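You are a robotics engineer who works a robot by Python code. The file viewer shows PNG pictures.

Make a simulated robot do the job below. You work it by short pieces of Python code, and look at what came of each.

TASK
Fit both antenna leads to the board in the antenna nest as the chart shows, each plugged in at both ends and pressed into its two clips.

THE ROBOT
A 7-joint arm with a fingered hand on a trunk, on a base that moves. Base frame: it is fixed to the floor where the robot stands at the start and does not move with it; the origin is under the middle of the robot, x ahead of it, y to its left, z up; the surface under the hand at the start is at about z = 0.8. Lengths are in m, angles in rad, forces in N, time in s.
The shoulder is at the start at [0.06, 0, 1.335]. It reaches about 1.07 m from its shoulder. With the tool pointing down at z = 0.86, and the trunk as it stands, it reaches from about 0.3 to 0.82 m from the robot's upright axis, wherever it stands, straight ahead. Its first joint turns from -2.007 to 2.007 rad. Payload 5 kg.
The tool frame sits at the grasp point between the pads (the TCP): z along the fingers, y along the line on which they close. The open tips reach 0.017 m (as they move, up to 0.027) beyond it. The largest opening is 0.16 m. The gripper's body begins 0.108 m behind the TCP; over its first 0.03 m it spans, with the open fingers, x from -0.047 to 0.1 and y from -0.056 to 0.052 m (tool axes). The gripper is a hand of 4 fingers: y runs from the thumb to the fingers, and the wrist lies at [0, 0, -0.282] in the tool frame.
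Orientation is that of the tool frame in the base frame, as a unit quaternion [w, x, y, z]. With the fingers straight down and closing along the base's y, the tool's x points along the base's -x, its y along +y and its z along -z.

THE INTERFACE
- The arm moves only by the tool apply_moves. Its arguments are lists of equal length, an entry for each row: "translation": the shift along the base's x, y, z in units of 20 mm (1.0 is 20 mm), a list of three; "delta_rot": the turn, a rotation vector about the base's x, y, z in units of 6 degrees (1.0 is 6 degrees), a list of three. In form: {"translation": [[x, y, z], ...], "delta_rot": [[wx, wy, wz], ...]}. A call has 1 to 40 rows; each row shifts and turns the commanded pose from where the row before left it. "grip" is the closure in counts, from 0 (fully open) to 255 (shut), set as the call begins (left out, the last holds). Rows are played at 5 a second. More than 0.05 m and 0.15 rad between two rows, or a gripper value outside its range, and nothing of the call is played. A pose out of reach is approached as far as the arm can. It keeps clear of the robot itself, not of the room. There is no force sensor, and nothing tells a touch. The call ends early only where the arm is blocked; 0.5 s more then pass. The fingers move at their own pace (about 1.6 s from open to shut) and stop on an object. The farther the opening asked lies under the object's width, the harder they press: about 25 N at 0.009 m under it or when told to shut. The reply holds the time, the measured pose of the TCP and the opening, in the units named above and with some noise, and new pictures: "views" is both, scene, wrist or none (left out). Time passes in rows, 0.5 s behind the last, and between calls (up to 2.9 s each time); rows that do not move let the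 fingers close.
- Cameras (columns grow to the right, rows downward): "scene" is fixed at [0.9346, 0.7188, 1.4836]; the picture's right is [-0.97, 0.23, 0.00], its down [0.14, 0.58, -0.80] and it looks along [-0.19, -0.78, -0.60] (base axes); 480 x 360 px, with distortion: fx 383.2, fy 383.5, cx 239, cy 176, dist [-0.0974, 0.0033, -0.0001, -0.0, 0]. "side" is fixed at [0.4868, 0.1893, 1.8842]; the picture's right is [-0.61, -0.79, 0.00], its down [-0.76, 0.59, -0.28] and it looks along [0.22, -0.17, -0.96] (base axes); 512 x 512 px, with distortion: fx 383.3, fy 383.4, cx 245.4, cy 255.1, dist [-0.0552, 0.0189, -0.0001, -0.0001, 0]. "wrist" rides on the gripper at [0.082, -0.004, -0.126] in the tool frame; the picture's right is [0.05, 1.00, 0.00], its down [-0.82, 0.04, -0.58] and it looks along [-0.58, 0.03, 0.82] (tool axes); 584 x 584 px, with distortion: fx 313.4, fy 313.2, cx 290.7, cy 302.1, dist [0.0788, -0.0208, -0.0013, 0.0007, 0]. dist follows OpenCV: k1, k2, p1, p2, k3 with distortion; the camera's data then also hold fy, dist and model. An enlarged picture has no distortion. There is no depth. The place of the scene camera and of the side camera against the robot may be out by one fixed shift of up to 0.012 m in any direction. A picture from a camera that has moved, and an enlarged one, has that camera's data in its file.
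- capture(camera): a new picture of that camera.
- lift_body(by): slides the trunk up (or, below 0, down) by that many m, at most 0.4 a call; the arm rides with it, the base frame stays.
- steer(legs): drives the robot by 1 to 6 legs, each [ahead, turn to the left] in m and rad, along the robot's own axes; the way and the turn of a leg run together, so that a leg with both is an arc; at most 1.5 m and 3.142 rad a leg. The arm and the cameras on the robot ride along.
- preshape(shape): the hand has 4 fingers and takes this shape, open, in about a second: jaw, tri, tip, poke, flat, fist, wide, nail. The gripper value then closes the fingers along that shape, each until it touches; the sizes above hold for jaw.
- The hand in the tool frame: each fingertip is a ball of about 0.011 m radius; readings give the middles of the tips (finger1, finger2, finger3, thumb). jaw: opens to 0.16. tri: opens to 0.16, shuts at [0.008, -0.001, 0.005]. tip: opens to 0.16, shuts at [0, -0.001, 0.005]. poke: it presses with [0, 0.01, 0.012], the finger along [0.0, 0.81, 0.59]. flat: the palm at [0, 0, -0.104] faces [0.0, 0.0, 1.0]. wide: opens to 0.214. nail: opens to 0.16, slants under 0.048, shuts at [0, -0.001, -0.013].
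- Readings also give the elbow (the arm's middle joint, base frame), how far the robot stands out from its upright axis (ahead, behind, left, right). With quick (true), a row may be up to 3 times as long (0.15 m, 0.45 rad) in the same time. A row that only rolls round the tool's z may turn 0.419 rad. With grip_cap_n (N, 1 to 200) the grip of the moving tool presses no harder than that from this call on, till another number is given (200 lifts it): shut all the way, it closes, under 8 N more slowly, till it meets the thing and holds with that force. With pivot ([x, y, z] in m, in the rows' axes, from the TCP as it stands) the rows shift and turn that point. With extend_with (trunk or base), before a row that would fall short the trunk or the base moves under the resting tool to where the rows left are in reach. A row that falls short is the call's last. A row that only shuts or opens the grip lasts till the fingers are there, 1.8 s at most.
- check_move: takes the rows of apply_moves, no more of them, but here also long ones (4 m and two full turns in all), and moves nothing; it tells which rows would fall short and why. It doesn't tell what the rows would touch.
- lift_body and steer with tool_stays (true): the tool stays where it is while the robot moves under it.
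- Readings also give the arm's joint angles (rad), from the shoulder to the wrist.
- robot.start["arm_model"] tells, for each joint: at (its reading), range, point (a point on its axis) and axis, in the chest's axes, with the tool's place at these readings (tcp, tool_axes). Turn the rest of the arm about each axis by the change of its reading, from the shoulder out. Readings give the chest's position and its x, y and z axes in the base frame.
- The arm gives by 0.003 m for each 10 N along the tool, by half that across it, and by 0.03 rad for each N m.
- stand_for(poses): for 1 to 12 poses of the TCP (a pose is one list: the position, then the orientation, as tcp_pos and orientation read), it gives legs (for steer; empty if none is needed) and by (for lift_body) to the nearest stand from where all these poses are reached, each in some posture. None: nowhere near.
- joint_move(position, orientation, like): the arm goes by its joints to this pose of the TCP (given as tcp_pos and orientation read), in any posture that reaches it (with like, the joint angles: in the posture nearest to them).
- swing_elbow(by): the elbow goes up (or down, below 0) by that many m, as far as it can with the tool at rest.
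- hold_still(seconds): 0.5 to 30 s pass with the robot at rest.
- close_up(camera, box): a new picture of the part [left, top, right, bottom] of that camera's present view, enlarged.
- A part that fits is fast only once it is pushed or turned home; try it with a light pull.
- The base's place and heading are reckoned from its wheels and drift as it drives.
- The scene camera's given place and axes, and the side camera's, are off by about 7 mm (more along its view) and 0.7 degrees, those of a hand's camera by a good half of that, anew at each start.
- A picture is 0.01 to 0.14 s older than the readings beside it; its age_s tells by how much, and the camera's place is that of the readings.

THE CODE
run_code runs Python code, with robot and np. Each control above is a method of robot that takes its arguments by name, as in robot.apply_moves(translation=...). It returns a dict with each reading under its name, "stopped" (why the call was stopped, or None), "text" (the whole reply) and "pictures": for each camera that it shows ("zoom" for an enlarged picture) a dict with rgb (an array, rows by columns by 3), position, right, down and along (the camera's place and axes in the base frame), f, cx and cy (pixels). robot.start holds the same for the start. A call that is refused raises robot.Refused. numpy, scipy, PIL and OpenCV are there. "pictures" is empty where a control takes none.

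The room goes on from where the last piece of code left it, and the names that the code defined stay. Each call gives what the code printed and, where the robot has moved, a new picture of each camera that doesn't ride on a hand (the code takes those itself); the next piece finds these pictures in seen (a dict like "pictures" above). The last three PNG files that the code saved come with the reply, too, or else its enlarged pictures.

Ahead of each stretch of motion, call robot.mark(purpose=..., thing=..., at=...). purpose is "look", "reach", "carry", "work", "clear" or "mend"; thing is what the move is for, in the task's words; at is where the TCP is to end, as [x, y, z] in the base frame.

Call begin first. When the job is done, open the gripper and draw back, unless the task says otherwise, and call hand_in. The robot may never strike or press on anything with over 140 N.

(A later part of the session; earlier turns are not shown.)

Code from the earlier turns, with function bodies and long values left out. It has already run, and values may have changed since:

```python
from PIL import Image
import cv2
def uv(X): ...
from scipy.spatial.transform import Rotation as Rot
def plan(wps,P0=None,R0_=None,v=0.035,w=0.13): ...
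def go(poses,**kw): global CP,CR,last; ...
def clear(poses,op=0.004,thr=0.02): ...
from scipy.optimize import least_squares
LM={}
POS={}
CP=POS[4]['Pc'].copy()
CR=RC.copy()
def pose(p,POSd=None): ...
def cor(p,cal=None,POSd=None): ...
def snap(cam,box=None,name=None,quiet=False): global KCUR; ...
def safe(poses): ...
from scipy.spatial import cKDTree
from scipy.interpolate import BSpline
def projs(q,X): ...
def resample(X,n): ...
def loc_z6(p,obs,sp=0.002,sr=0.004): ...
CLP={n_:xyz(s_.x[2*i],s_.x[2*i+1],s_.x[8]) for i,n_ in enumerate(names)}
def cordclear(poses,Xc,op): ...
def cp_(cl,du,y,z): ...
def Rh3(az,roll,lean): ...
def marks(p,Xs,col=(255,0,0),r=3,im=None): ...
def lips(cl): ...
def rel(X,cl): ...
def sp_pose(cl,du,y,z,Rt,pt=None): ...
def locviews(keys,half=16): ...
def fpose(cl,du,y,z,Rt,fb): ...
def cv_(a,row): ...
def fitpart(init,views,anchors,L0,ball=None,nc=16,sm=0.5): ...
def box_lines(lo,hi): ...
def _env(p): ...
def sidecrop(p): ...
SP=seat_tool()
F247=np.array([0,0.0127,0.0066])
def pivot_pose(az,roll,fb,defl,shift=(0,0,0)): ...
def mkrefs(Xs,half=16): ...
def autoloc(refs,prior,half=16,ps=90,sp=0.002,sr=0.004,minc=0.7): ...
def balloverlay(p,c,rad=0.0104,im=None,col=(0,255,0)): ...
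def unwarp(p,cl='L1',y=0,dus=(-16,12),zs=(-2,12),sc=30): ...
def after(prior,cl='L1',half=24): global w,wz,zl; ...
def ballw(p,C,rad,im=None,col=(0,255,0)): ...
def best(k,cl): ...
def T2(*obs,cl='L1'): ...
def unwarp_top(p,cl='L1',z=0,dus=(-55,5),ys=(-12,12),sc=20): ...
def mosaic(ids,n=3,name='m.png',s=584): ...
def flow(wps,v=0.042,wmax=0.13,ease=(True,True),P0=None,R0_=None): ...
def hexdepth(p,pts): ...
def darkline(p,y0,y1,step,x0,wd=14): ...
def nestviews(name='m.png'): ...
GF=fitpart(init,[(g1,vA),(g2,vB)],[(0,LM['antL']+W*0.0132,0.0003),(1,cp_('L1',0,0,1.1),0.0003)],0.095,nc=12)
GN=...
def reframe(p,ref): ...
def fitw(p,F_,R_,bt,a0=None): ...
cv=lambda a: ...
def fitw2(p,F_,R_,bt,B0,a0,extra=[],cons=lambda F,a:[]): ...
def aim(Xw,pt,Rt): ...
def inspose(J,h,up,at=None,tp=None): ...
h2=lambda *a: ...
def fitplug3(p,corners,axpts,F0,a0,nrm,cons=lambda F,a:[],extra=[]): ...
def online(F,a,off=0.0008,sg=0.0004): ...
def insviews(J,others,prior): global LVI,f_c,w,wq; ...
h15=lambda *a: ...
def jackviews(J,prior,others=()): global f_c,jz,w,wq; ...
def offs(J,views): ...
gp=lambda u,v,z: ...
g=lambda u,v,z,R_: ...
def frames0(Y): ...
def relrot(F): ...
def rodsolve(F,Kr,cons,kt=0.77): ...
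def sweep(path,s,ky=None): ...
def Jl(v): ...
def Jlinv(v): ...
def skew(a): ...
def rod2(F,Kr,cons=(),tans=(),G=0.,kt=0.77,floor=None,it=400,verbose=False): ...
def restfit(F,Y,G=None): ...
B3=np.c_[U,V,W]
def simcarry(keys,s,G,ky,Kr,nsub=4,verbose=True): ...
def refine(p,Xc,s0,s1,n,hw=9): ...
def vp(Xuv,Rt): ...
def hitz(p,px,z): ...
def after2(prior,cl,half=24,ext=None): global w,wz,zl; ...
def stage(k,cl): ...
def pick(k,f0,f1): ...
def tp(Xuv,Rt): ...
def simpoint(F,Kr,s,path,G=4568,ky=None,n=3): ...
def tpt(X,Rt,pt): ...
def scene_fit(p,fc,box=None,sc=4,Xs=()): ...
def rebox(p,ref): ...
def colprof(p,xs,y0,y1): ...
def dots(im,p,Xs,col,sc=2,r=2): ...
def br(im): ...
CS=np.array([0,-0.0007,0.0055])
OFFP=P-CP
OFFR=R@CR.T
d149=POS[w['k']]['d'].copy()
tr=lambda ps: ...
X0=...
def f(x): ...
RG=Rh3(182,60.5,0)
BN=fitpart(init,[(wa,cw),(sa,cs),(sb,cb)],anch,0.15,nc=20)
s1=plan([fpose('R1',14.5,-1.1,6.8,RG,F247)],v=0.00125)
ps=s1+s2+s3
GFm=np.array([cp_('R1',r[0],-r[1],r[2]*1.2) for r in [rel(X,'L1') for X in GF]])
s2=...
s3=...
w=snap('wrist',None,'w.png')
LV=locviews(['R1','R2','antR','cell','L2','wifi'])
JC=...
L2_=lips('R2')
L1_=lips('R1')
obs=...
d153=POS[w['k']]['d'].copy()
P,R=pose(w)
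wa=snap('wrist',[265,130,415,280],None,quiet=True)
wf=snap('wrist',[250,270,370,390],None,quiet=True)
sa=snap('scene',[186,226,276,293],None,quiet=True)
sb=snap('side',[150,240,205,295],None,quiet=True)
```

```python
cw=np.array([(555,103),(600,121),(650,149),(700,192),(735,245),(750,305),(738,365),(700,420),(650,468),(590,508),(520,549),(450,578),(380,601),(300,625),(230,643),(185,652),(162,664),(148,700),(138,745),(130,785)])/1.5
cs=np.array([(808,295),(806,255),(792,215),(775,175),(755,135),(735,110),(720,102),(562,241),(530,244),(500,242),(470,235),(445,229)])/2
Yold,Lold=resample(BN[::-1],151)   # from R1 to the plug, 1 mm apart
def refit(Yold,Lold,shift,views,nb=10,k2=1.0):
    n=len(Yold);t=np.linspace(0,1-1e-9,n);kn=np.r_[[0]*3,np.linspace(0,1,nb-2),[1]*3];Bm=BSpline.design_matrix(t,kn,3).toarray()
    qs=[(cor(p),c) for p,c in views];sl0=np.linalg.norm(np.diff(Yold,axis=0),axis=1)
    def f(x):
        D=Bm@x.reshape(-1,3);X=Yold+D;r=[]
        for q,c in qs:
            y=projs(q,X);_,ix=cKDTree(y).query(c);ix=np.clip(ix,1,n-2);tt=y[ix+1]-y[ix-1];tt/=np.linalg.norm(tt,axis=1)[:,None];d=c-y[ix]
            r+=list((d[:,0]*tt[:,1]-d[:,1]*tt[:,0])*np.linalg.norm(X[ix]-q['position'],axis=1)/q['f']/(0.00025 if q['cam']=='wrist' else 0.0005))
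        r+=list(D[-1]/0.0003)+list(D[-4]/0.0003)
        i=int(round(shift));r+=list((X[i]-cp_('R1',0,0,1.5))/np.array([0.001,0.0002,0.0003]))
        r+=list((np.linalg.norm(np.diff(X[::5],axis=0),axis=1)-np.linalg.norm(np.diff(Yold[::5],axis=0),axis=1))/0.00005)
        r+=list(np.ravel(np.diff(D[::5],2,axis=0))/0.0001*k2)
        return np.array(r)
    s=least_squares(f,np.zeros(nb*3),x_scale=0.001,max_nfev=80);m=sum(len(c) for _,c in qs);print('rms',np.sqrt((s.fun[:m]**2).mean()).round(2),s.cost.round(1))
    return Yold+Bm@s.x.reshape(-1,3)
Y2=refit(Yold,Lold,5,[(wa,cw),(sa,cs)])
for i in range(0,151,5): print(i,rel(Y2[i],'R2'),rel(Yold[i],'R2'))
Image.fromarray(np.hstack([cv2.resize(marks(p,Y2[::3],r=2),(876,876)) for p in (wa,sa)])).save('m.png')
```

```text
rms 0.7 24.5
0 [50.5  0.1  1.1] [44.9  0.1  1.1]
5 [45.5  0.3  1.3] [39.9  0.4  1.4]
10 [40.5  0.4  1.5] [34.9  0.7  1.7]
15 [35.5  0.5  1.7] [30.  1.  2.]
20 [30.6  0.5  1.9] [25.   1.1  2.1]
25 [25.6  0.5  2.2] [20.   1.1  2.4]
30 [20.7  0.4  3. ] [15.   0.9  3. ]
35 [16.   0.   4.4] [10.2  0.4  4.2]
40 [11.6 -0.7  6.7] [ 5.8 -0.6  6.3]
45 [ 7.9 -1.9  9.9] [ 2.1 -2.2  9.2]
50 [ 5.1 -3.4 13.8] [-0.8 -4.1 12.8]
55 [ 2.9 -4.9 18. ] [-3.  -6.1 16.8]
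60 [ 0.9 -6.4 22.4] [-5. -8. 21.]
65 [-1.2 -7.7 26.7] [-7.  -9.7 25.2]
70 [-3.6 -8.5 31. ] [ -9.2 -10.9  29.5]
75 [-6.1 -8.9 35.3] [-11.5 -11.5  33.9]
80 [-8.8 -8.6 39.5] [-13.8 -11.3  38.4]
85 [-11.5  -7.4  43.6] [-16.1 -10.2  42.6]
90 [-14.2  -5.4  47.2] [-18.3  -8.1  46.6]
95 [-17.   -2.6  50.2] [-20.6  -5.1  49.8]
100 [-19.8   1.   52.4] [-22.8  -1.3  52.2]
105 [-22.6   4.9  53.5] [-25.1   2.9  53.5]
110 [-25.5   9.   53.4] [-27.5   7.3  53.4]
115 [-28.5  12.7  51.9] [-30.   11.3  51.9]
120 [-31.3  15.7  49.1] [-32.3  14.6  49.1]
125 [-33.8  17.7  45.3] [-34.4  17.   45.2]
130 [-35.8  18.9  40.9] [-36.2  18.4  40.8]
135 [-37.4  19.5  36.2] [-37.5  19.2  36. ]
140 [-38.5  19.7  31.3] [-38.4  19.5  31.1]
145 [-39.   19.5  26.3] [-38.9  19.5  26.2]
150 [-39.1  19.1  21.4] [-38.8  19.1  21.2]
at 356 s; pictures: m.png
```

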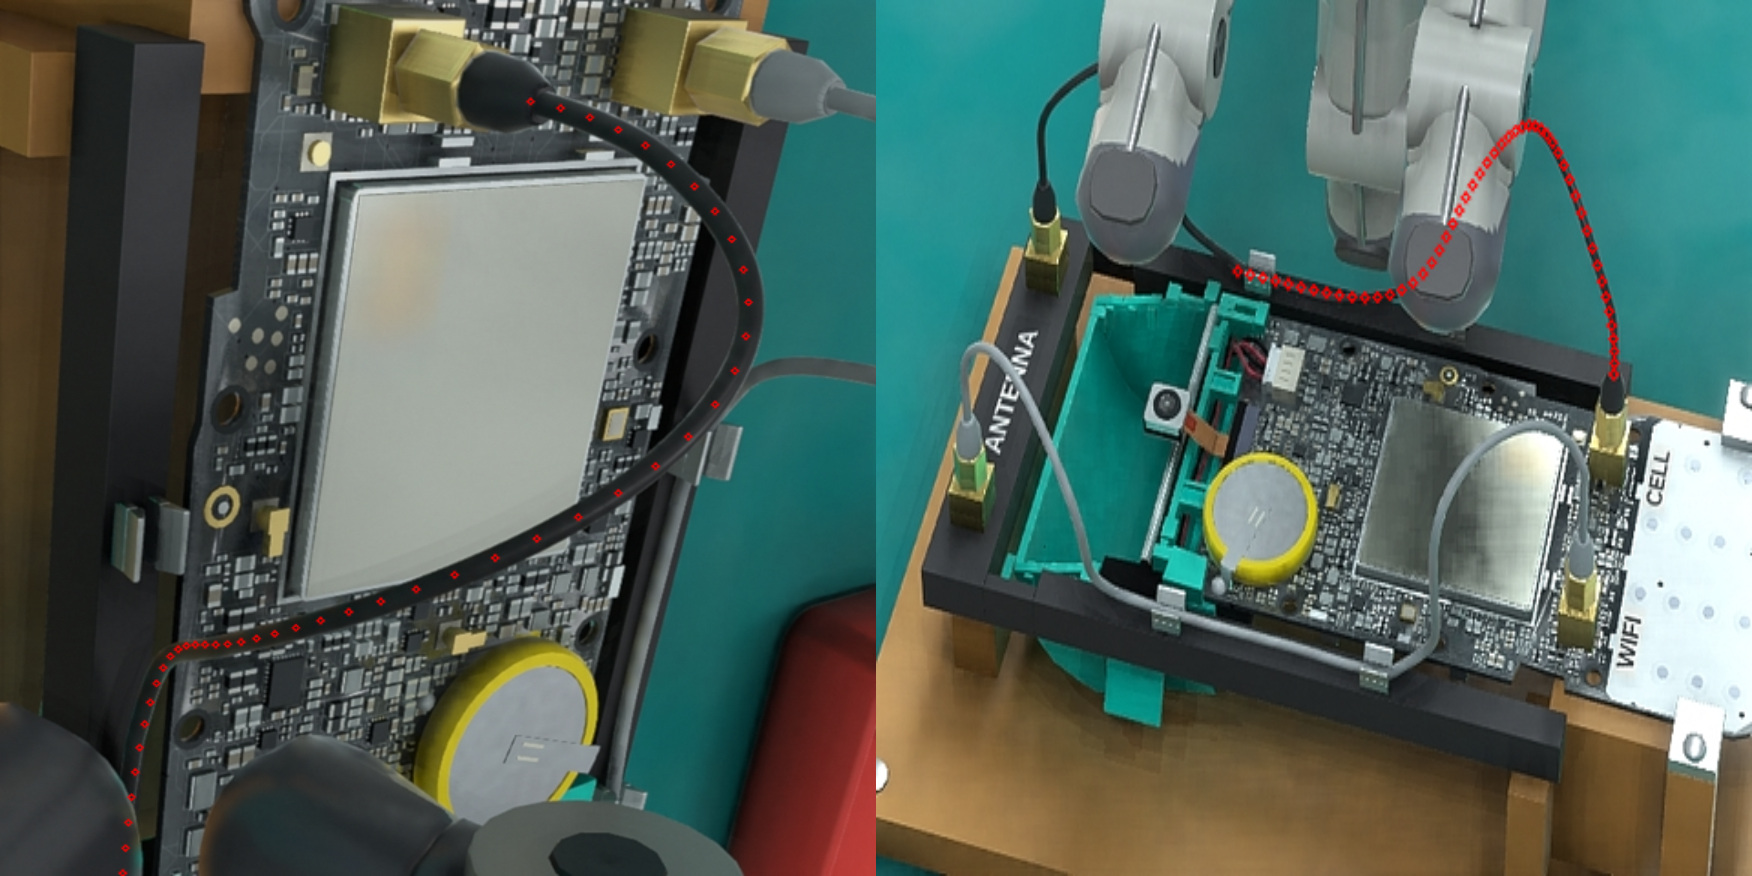

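```python
OFFP=np.array([-0.0007,0.0006,0.0011]);RG=Rh3(182,33,0)
REFS=mkrefs([LM['antR'],LM['cell'],LM['wifi'],cp_('R2',-12,10,2),cp_('R2',-25,25,3)])
print(rel(CP+OFFP+OFFR@CR@CS,'R2'))
sp=lambda a,b,c:sp_pose('R2',a,b,c,RG,CS)
ps=[sp(18,-4.4,17.4),sp(16.5,-4,17.6),sp(14.5,-3.6,17.6),sp(12,-3.3,17.4)]+plan([sp(9,-3.0,16.3),sp(3.6,-1.0,10.4),sp(2.4,-0.3,8.4)],P0=sp(12,-3.3,17.4)[0],R0_=sp(12,-3.3,17.4)[1],v=0.0017)
safe(ps);cordclear(tr(ps),GN,0.0);cordclear(tr(ps),Y2[75:],0.0)
robot.mark(purpose='mend',thing='black lead back into its near clip',at=[float(x) for x in ps[-1][0]])
go(ps,grip=255,grip_cap_n=8)
fc=after2(d153,'R2',24)
P,R=pose(w);print('seat',rel(P+R@CS,'R2'))
nestviews('n.png')
```

```text
[19.5 -9.9 23.6]
rows 13 net turn 0.0
cord clearance {'f1': (0.0054, 12)}
cord clearance {'f2': (0.0104, 9), 'ftip': (0.0119, 5)}
t 358.5 stopped None uv [ 0.0419 -0.042   0.8607] err mm [-2.  -3.   2.6] deg [-0.18 -0.36  0.05]
 open 0.0 tips [[0.0303, 0.1063, -0.0023], [-0.0003, 0.0084, 0.006], [-0.0306, 0.1071, -0.0011], [0.0001, -0.0118, 0.003]] q [0.131, 1.11, -0.283, 2.065, -1.171, -0.965, 0.281] elbow [ 0.   -0.1   1.48]
pose 154 reading-chain [-2.  -3.   2.6] cam-chain [-3.1 -3.   1.4] [-0.18 -0.36  0.05]
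match [0.6, 0.95, 0.91, 0.78, 0.8]
loc [-1.41 -1.91  2.74 -3.89 -7.1   3.9 ] [-2.6 -1.1 -3.9  1.4 -4.1  4.9 10.8 -5. ]
defl [ 0.1 -4.1  2.4] rot [-0.05 -0.62  0.09]
F by reading [ 2.2  4.9 15.3] T [  3.1 -15.9   6.4]
seat [ 2.6 -4.4 10.8]
at 359 s; pictures: scene, side, m.png, n.png
```

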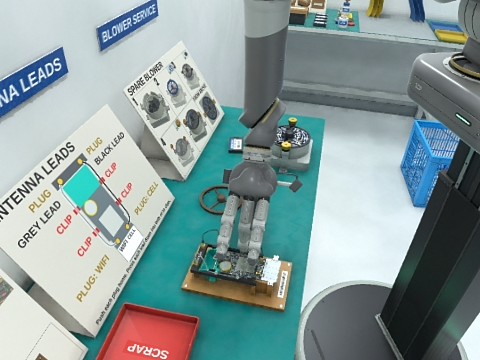

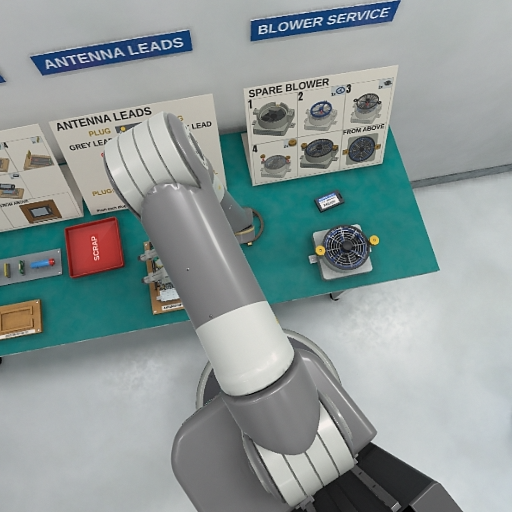

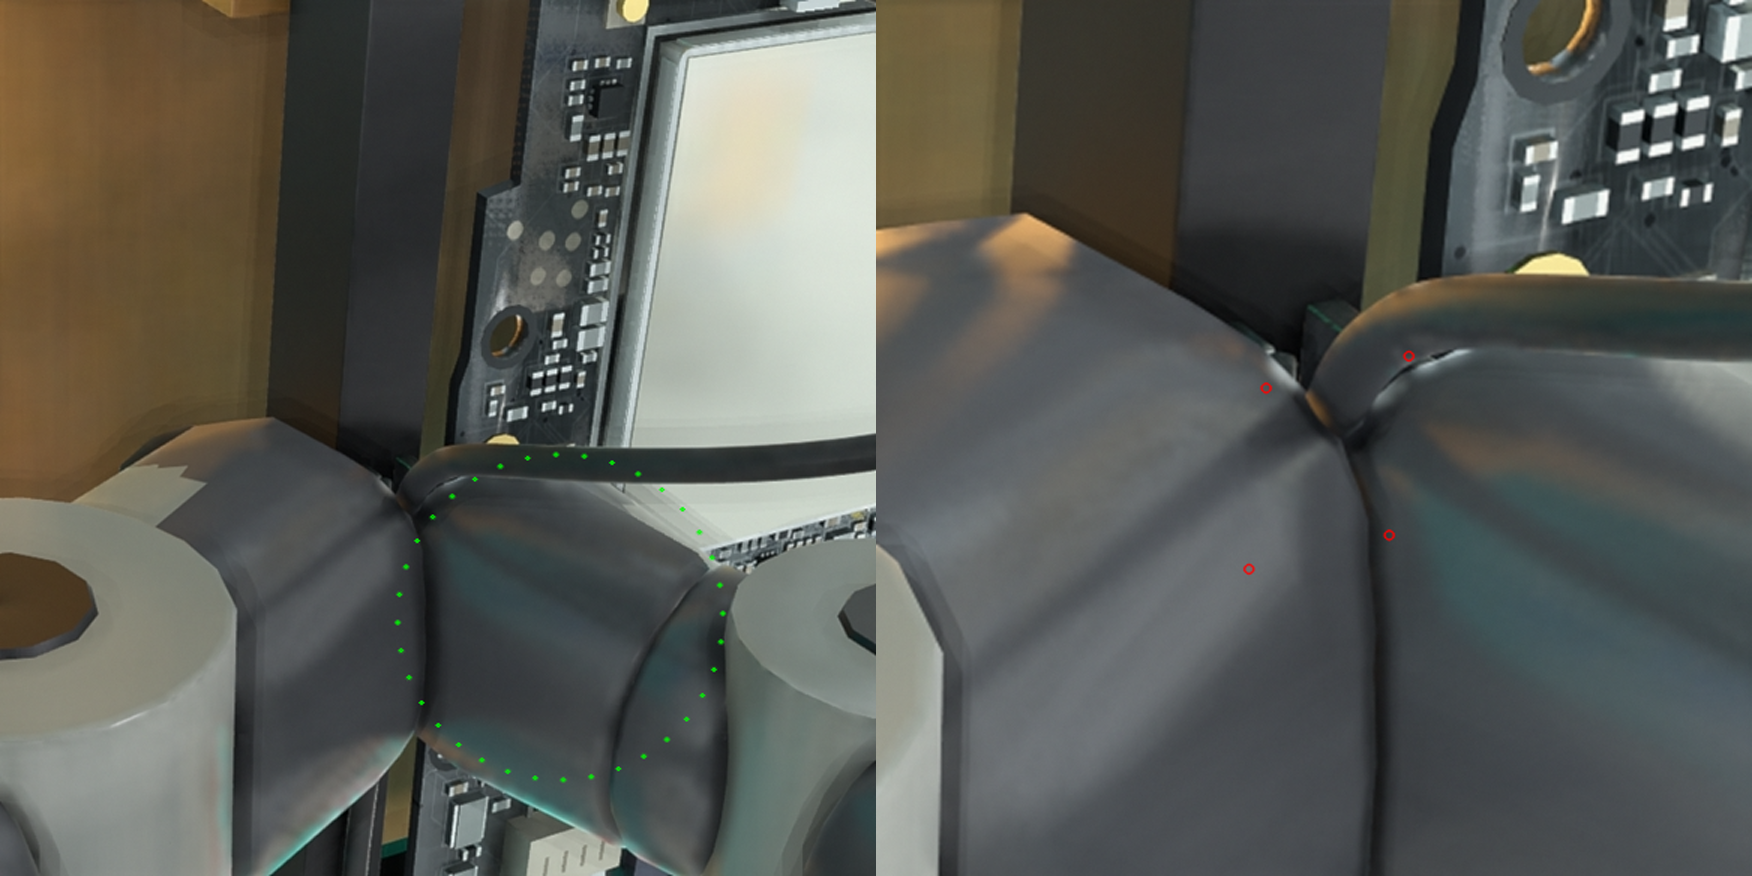

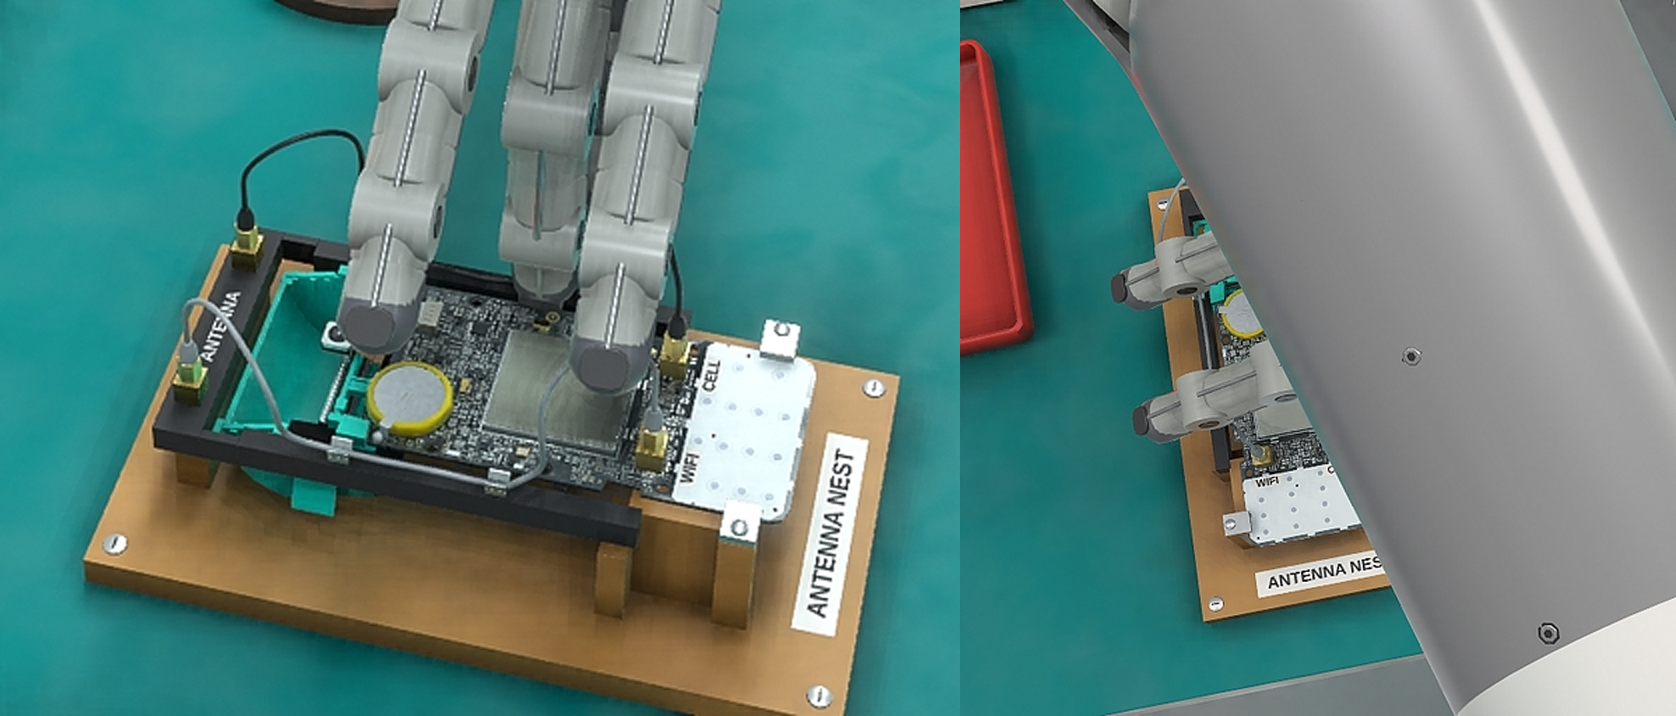

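```python
wf2=snap('wrist',[250,280,400,430],None,quiet=True)
print(rel(P+R@SP,'R2'))
Image.fromarray(np.hstack([cv2.resize(marks(wf2,list(lips('R1'))+[cp_('R1',d,0,1.1) for d in range(-30,21,5)],r=2),None,fx=1.5,fy=1.5,interpolation=cv2.INTER_CUBIC),cv2.resize(marks(wf,list(lips('R1'))+[cp_('R1',d,0,1.1) for d in range(-30,21,5)],r=2),None,fx=1.5,fy=1.5,interpolation=cv2.INTER_CUBIC)])).save('a1.png')
sa2=snap('scene',[186,226,276,293],None,quiet=True)
Image.fromarray(np.hstack([cv2.resize(p['rgb'][:200,:400],None,fx=2.2,fy=2.2,interpolation=cv2.INTER_CUBIC) for p in (sa2,sa)])).save('a2.png')
w_=snap('wrist',None,'w.png')
```

```text
[2.5 0.6 4.3]
w.png wrist id 1087 f 313.4 c 290.7 302.1
at 359 s; pictures: a1.png, a2.png, w.png
```

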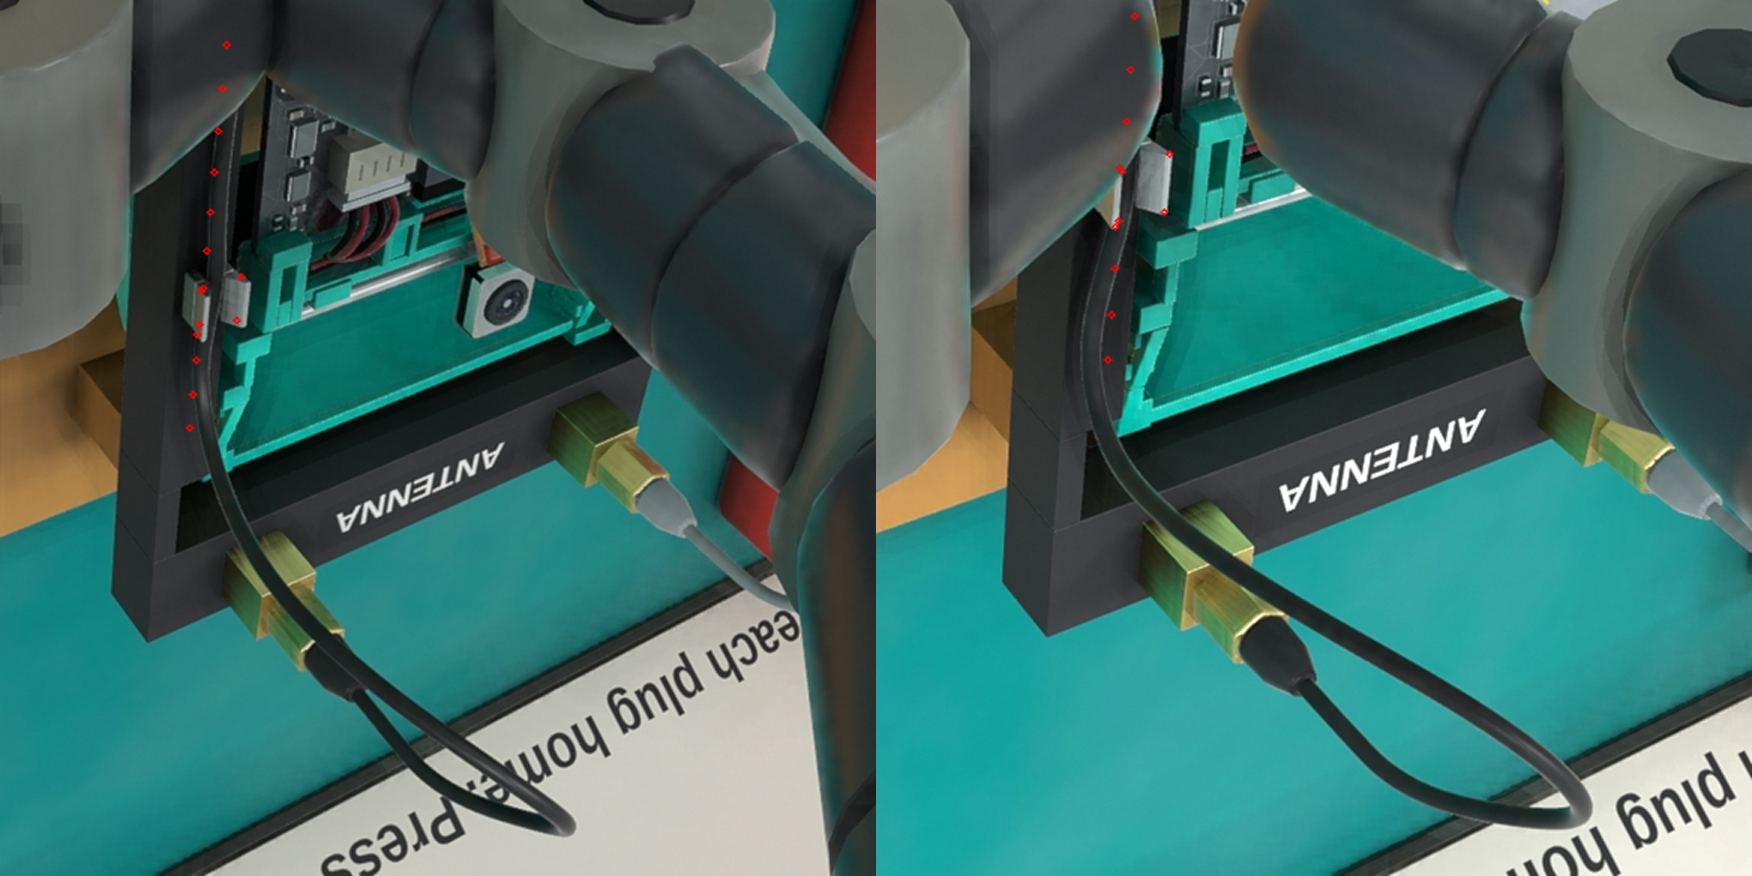

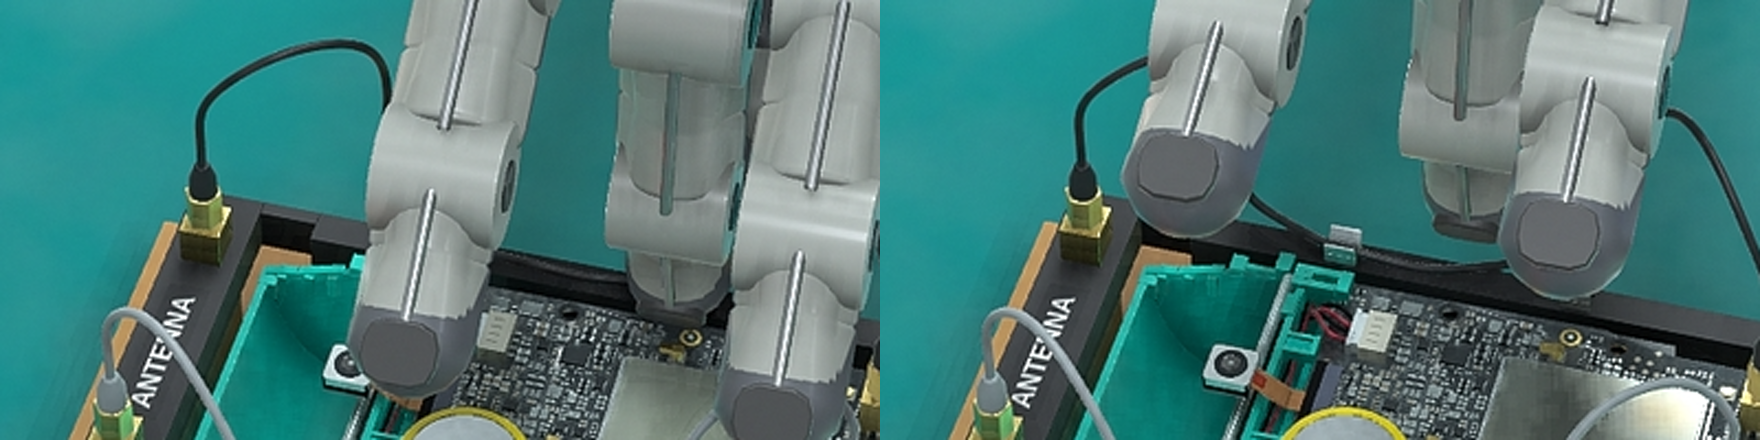

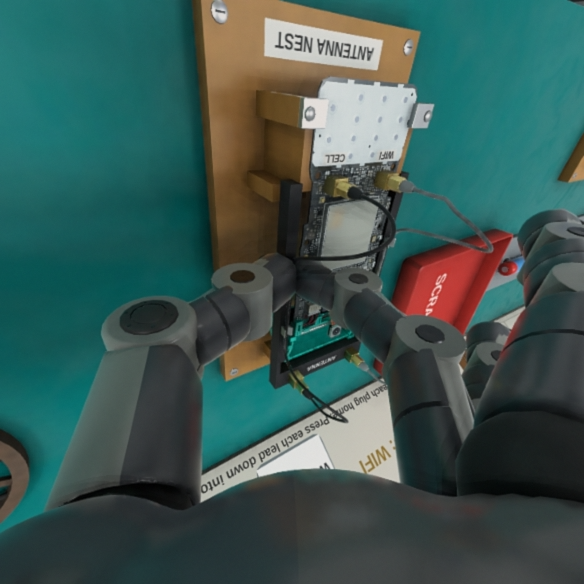

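```python
LV=locviews(['R1','R2','antR','cell','L2','wifi'])
```

```text
at 359 s; pictures: m.png
```

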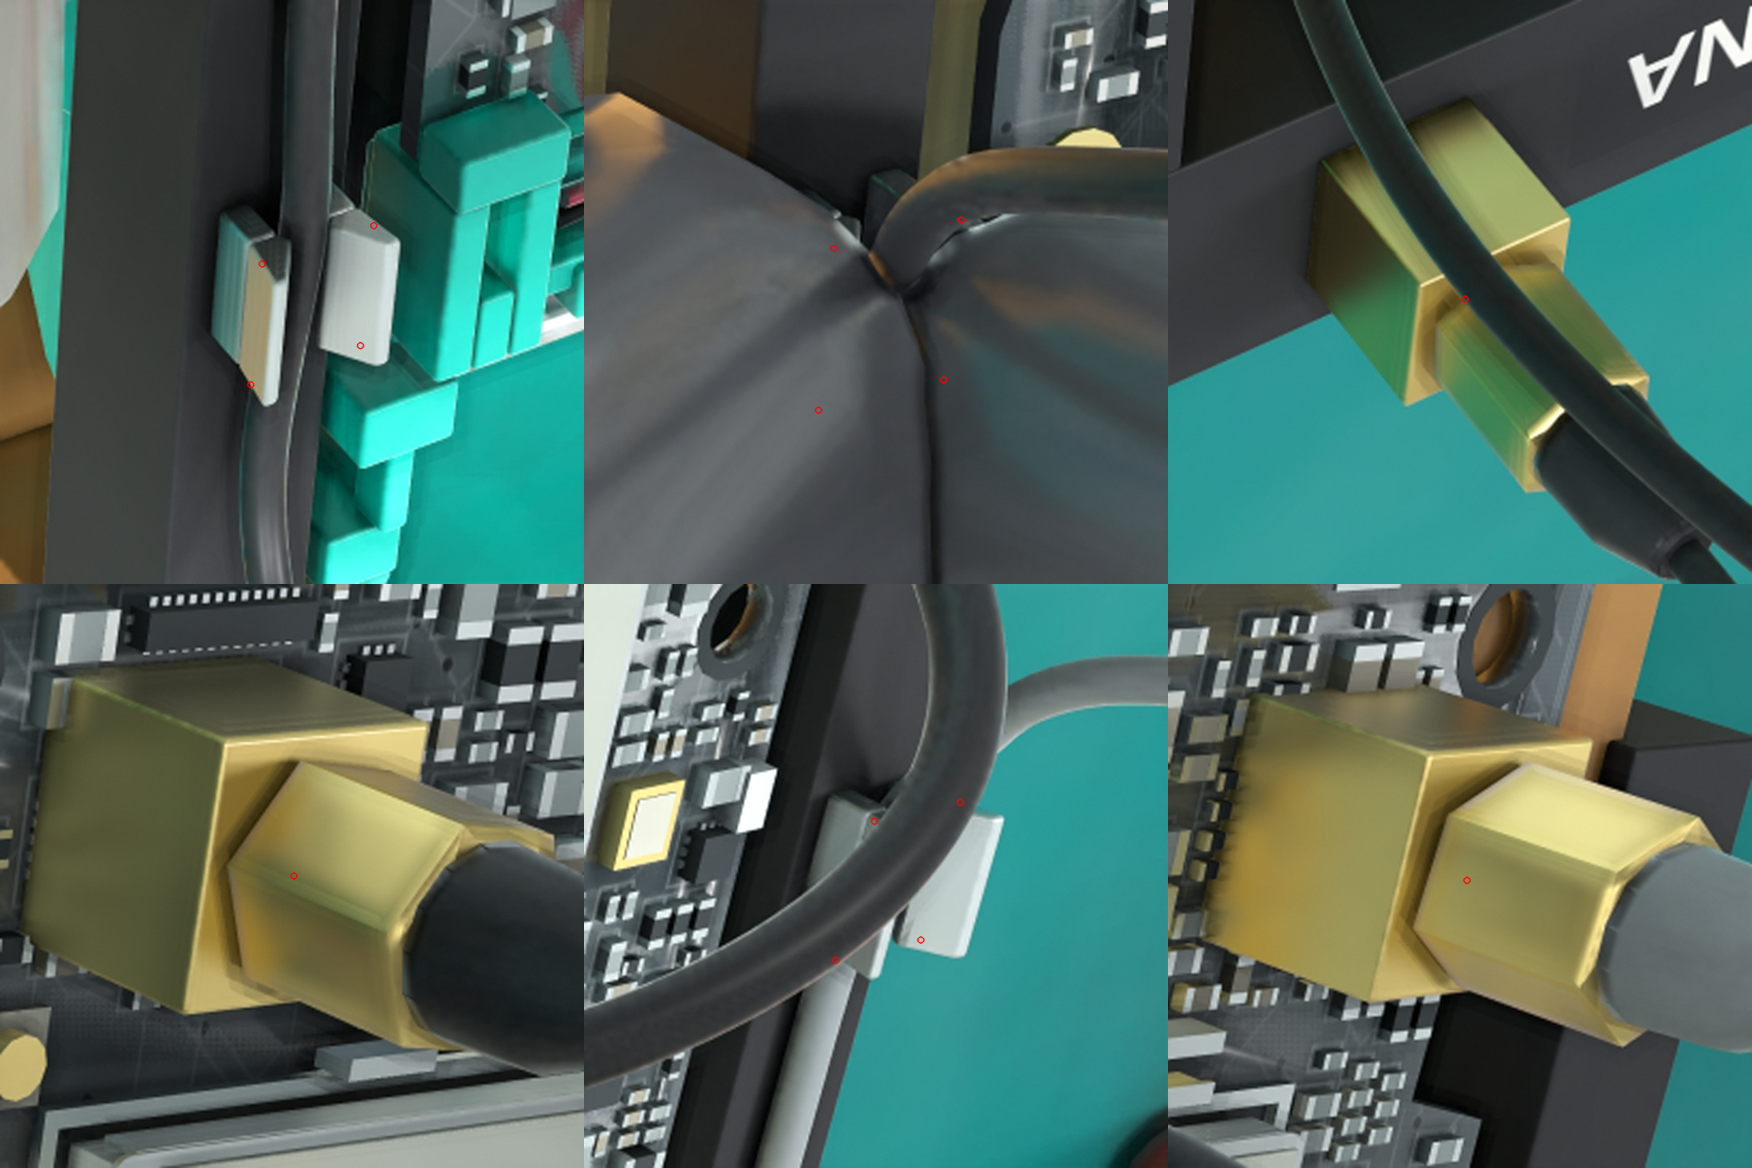

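```python
obs=[(L1_[0],(283,280),LV['R1'],4),(L1_[1],(270,402),LV['R1'],4),(L1_[2],(395,241),LV['R1'],4),(L1_[3],(382,362),LV['R1'],4),
(JC['a0'],(1422-1168,286),LV['antR'],4),(JC['a1'],(1407-1168,404),LV['antR'],4),(JC['a2'],(1570-1168,220),LV['antR'],4),(JC['c0'],(225,743-584),LV['cell'],4),(JC['c1'],(188,1010-584),LV['cell'],4)]
loc_z6(w,obs,sp=0.003,sr=0.004);d154=POS[w['k']]['d'].copy()
P,R=pose(w);print('defl',((uv(P)-uv(CP+OFFP))*1e3).round(1),'seat',rel(P+R@SP,'R2'))
c3=(np.array([(1112,240),(1098,290),(1090,345),(1094,405),(1115,460),(1160,512),(1220,560),(1300,612),(1400,672),(1490,725),(1550,762),(1580,795),(1575,818),(1530,820),(1460,808),(1400,782),(1350,735),(1312,692)])-[876,0])/1.5
s3_=(np.array([(1081,162),(1079,125),(1088,95),(1115,75),(1145,62),(1255,200),(1280,222),(1310,240)])-[880,0])/2.2
c4=np.array([(206,360),(205,400),(212,450),(230,510),(258,560),(295,615),(340,660),(400,708),(470,752),(530,790),(562,818),(570,830),(545,829),(500,815),(450,795),(410,758),(380,722),(360,698)])/1.5
s4_=np.array([(203,162),(201,125),(212,95),(245,70),(290,52),(335,44),(365,52),(382,75),(387,105)])/2.2
init=[cp_('R1',*x) for x in [(47.4,10.5,22),(48,10.5,35),(45,8,50),(35,-3,55),(25,-14,45),(21,-12,25),(17,-6,11),(9,-1.5,4),(0,0,1.4)]]
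anch=[(0,cp_('R1',47.4,10.5,22),0.0007),(1,cp_('R1',0,0,1.4),0.0002)]
F3=fitpart(init,[(wf,c3),(sa,s3_)],anch,0.122,nc=18);F4=fitpart(init,[(wf2,c4),(sa2,s4_)],anch,0.118,nc=18)
for F in (F3,F4):
    Y,Ln=resample(F[::-1],300);print([tuple(rel(Y[int(round(s/Ln/1e3*299))],'R1').tolist()) for s in range(0,70,5)])
Image.fromarray(np.vstack([np.hstack([cv2.resize(marks(p,F[::6],r=2),(700,700)) for p in ps_]) for F,ps_ in((F3,(wf,sa)),(F4,(wf2,sa2)))])).save('m.png')
```

```text
loc [-0.93 -1.84  1.65  1.31 -0.46 -0.81] [-0.8 -0.1 -0.1 -0.1 -0.8 -0.2 -0.6 -0.2  0.2 -0.9  1.2  1.   0.4  0.2  1.3  0.3 -0.7 -0. ]
defl [ 0.5 -3.8  1.3] seat [2.8 0.9 3.3]
rms 0.44 length 0.124
rms 0.85 length 0.1147
[(0.0, 0.0, 1.4), (5.0, -0.1, 1.1), (9.8, -1.3, 1.1), (14.3, -2.8, 2.5), (18.1, -4.3, 5.3), (20.5, -5.4, 9.4), (21.6, -6.0, 14.3), (21.6, -6.0, 19.2), (20.9, -5.8, 24.2), (20.0, -5.3, 29.4), (19.2, -4.7, 34.3), (18.8, -3.6, 39.1), (19.0, -1.9, 43.8), (19.9, 0.5, 48.1)]
[(-0.0, 0.0, 1.4), (4.6, -1.0, 2.9), (8.5, -2.6, 5.5), (11.7, -4.0, 9.1), (13.9, -5.2, 13.4), (15.2, -6.1, 18.1), (15.8, -6.6, 23.0), (16.1, -6.7, 28.0), (16.6, -6.5, 33.0), (17.7, -6.0, 37.8), (19.8, -5.1, 42.2), (22.4, -3.5, 46.1), (25.2, -0.7, 49.2), (27.8, 2.9, 51.5)]
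at 359 s; pictures: m.png
```

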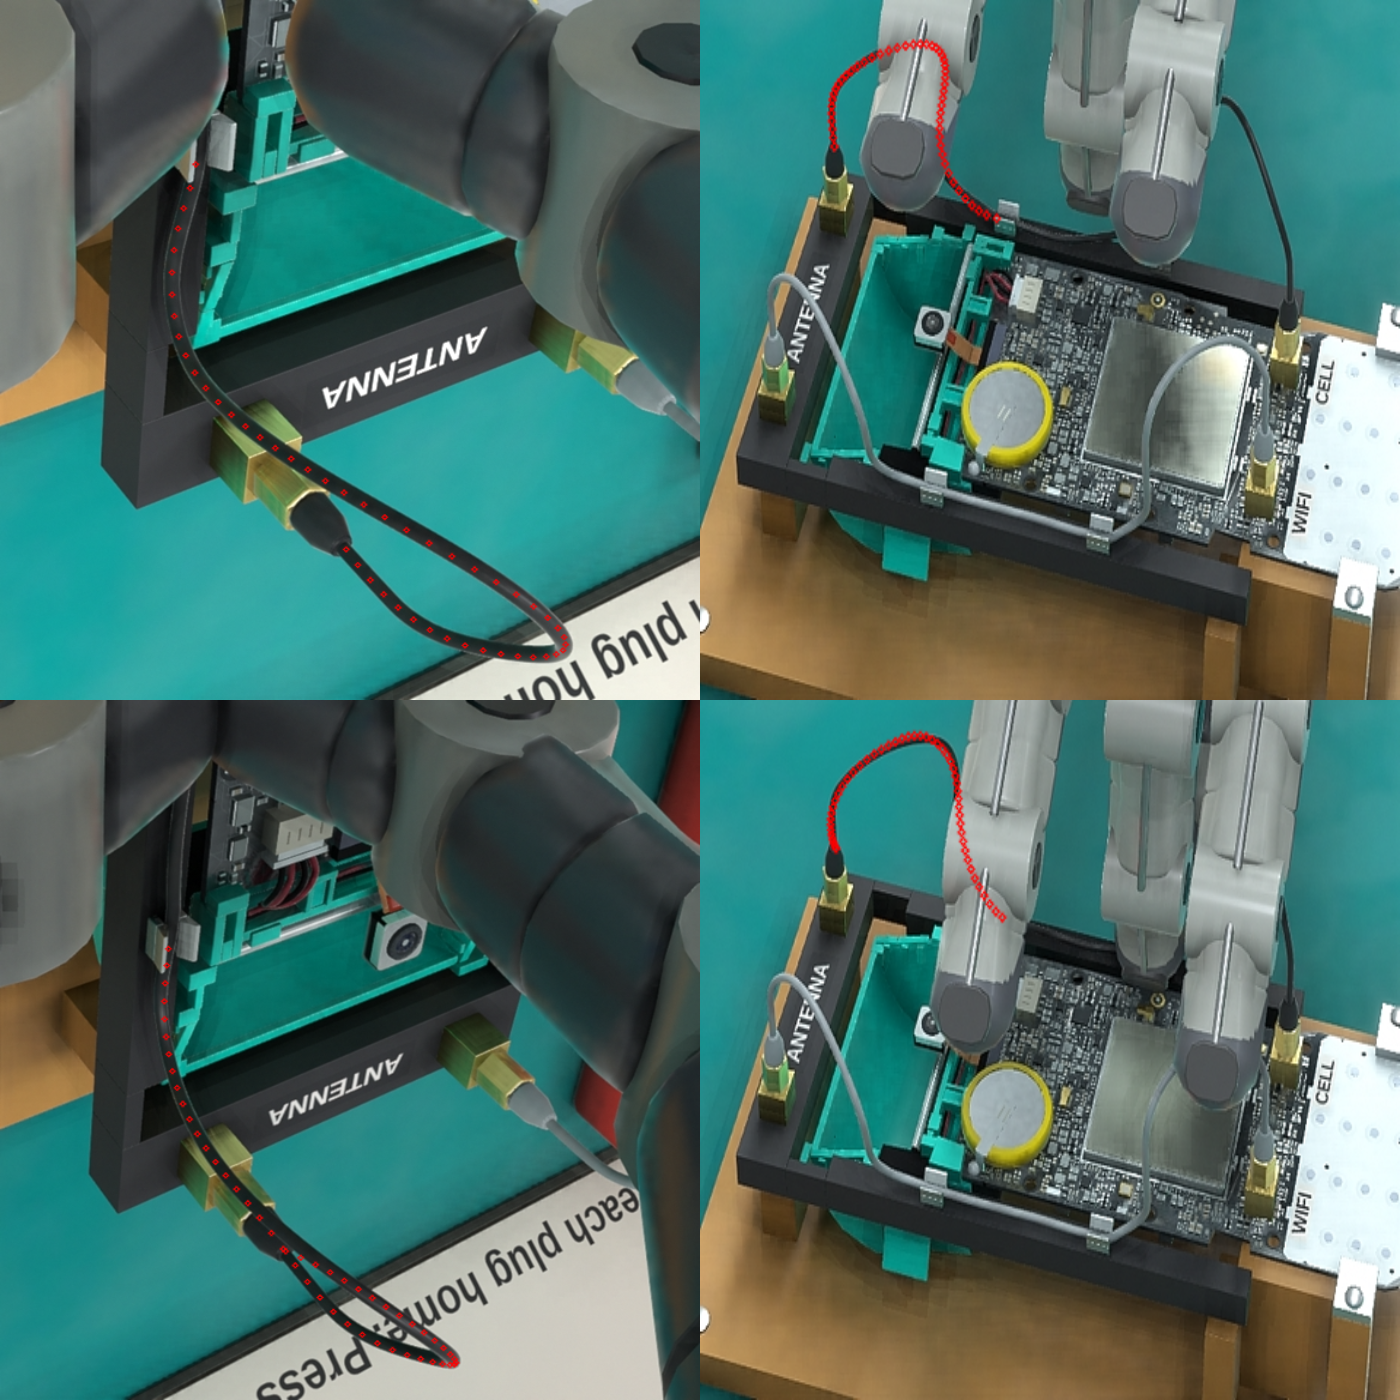

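```python
def resid(X,q,c,sg):
    n=len(X);y=projs(q,X);_,ix=cKDTree(y).query(c);ix=np.clip(ix,1,n-2);tt=y[ix+1]-y[ix-1];tt/=np.linalg.norm(tt,axis=1)[:,None];d=c-y[ix]
    return list((d[:,0]*tt[:,1]-d[:,1]*tt[:,0])*np.linalg.norm(X[ix]-q['position'],axis=1)/q['f']/sg)
def jointfit(p_,Linit=0.124):
    n=131;t=np.linspace(0,1-1e-9,n)
    mk=lambda nb:BSpline.design_matrix(t,np.r_[[0]*3,np.linspace(0,1,nb-2),[1]*3],3).toarray()
    B1,B2_=mk(16),mk(8);C0=np.linalg.lstsq(B1,resample(F3,n)[0],rcond=None)[0]
    q=[cor(x) for x in (wf,sa,wf2,sa2)];J=cp_('R1',47.4,10.5,22)
    def cur(x):
        X=B1@x[:48].reshape(-1,3);return X,X+B2_@x[48:].reshape(-1,3)
    def f(x):
        X,X2=cur(x);sl=np.linalg.norm(np.diff(X[::5],axis=0),axis=1);L=sl.sum()
        r=resid(X,q[0],c3,0.0002)+resid(X,q[1],s3_,0.0005)+resid(X2,q[2],c4,0.0002)+resid(X2,q[3],s4_,0.0005)
        r+=list((X[0]-J)/0.0007)+list((X2[0]-X[0])/0.0001)+list((X2[3]-X[3])/0.0001)+list((X[-1]-cp_('R1',0,0,1.4))/0.0002)
        r+=list((X2[-1]-cp_('R1',-p_,0,1.4+0.1*p_))/np.array([0.0002,0.0004,0.0004]))
        r+=list((sl-sl.mean())/0.0002)+[(L-Linit)/0.004]+list(np.ravel(np.diff(X[::5],3,axis=0))/0.00035)
        r+=list((np.linalg.norm(np.diff(X2[::5],axis=0),axis=1)-sl)/0.00004)+list(np.ravel(np.diff((X2-X)[::5],2,axis=0))/0.00015)
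        return np.array(r)
    s=least_squares(f,np.r_[C0.ravel(),np.zeros(24)],x_scale=0.001,max_nfev=40);X,X2=cur(s.x)
    print(p_,'cost',s.cost.round(1),'L',round(resample(X,2)[1],4));return X,X2
JF={p_:jointfit(p_) for p_ in (-2,0,2,4,6,8)}
```

```text
-2 cost 61.1 L 0.1253
0 cost 51.9 L 0.1247
2 cost 45.4 L 0.1241
4 cost 42.3 L 0.1236
6 cost 42.7 L 0.1233
8 cost 46.8 L 0.1231
at 359 s; pictures: none, as the robot has not moved
```

```python
REFS=mkrefs([LM['cell'],LM['wifi'],cp_('R1',0,3,3),cp_('R2',-25,25,3),cp_('R1',46,30,1)])
cc=lambda a,b,c:sp_pose('R2',a,b,c,RG,CS)
ps=[cc(2.7,-2.3,9.8),cc(3.4,-4.0,12.3),cc(4.8,-5,15.3),cc(6.3,-5.6,18.3),cc(7.2,-6,20)]
safe(ps)
robot.mark(purpose='mend',thing='black lead, to catch it higher above its near clip',at=[float(x) for x in ps[-1][0]])
go(ps)
fc=after2(d153,'R2',24,ext=np.zeros(3))
P,R=pose(w);print('seat',rel(P+R@SP,'R2'))
wa=snap('wrist',[265,150,415,300],None,quiet=True);wf5=snap('wrist',[250,280,400,430],None,quiet=True)
sa5=snap('scene',[186,226,276,293],None,quiet=True)
Image.fromarray(np.hstack([cv2.resize(p['rgb'],None,fx=1.5,fy=1.5,interpolation=cv2.INTER_CUBIC) for p in (wa,wf5)])).save('a1.png')
Image.fromarray(cv2.resize(sa5['rgb'],None,fx=2,fy=2,interpolation=cv2.INTER_CUBIC)).save('a2.png')
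```

```text
rows 5 net turn 0.0
t 360.0 stopped None uv [ 0.0466 -0.0437  0.8705] err mm [-0.3  0.7  0.8] deg [-0.03 -0.2   0.23]
 open 0.0 tips [[0.0303, 0.1063, -0.0023], [-0.0003, 0.0084, 0.006], [-0.0298, 0.1066, -0.002], [-0.0007, -0.0108, 0.0037]] q [0.134, 1.089, -0.291, 2.065, -1.204, -0.969, 0.309] elbow [-0.   -0.11  1.48]
pose 155 reading-chain [-0.3  0.7  0.8] cam-chain [-1.4  0.6 -1.8] [-0.03 -0.2   0.23]
match [0.97, 0.98, 0.98, 0.7, 0.96]
loc [-0.26  0.04  0.08  4.17 -0.06  1.59] [ 0.1 -0.1 -0.1  0.   0.1  0.3 -0.1 -0.3]
defl [ 0.2 -0.2 -1.2] rot [0.18 0.01 0.03]
F by reading [ 7.1  3.  23.3] T [  7.8 -16.5  14.2]
seat [ 7.2 -1.2 12.3]
at 360 s; pictures: scene, side, m.png, a1.png, a2.png
```

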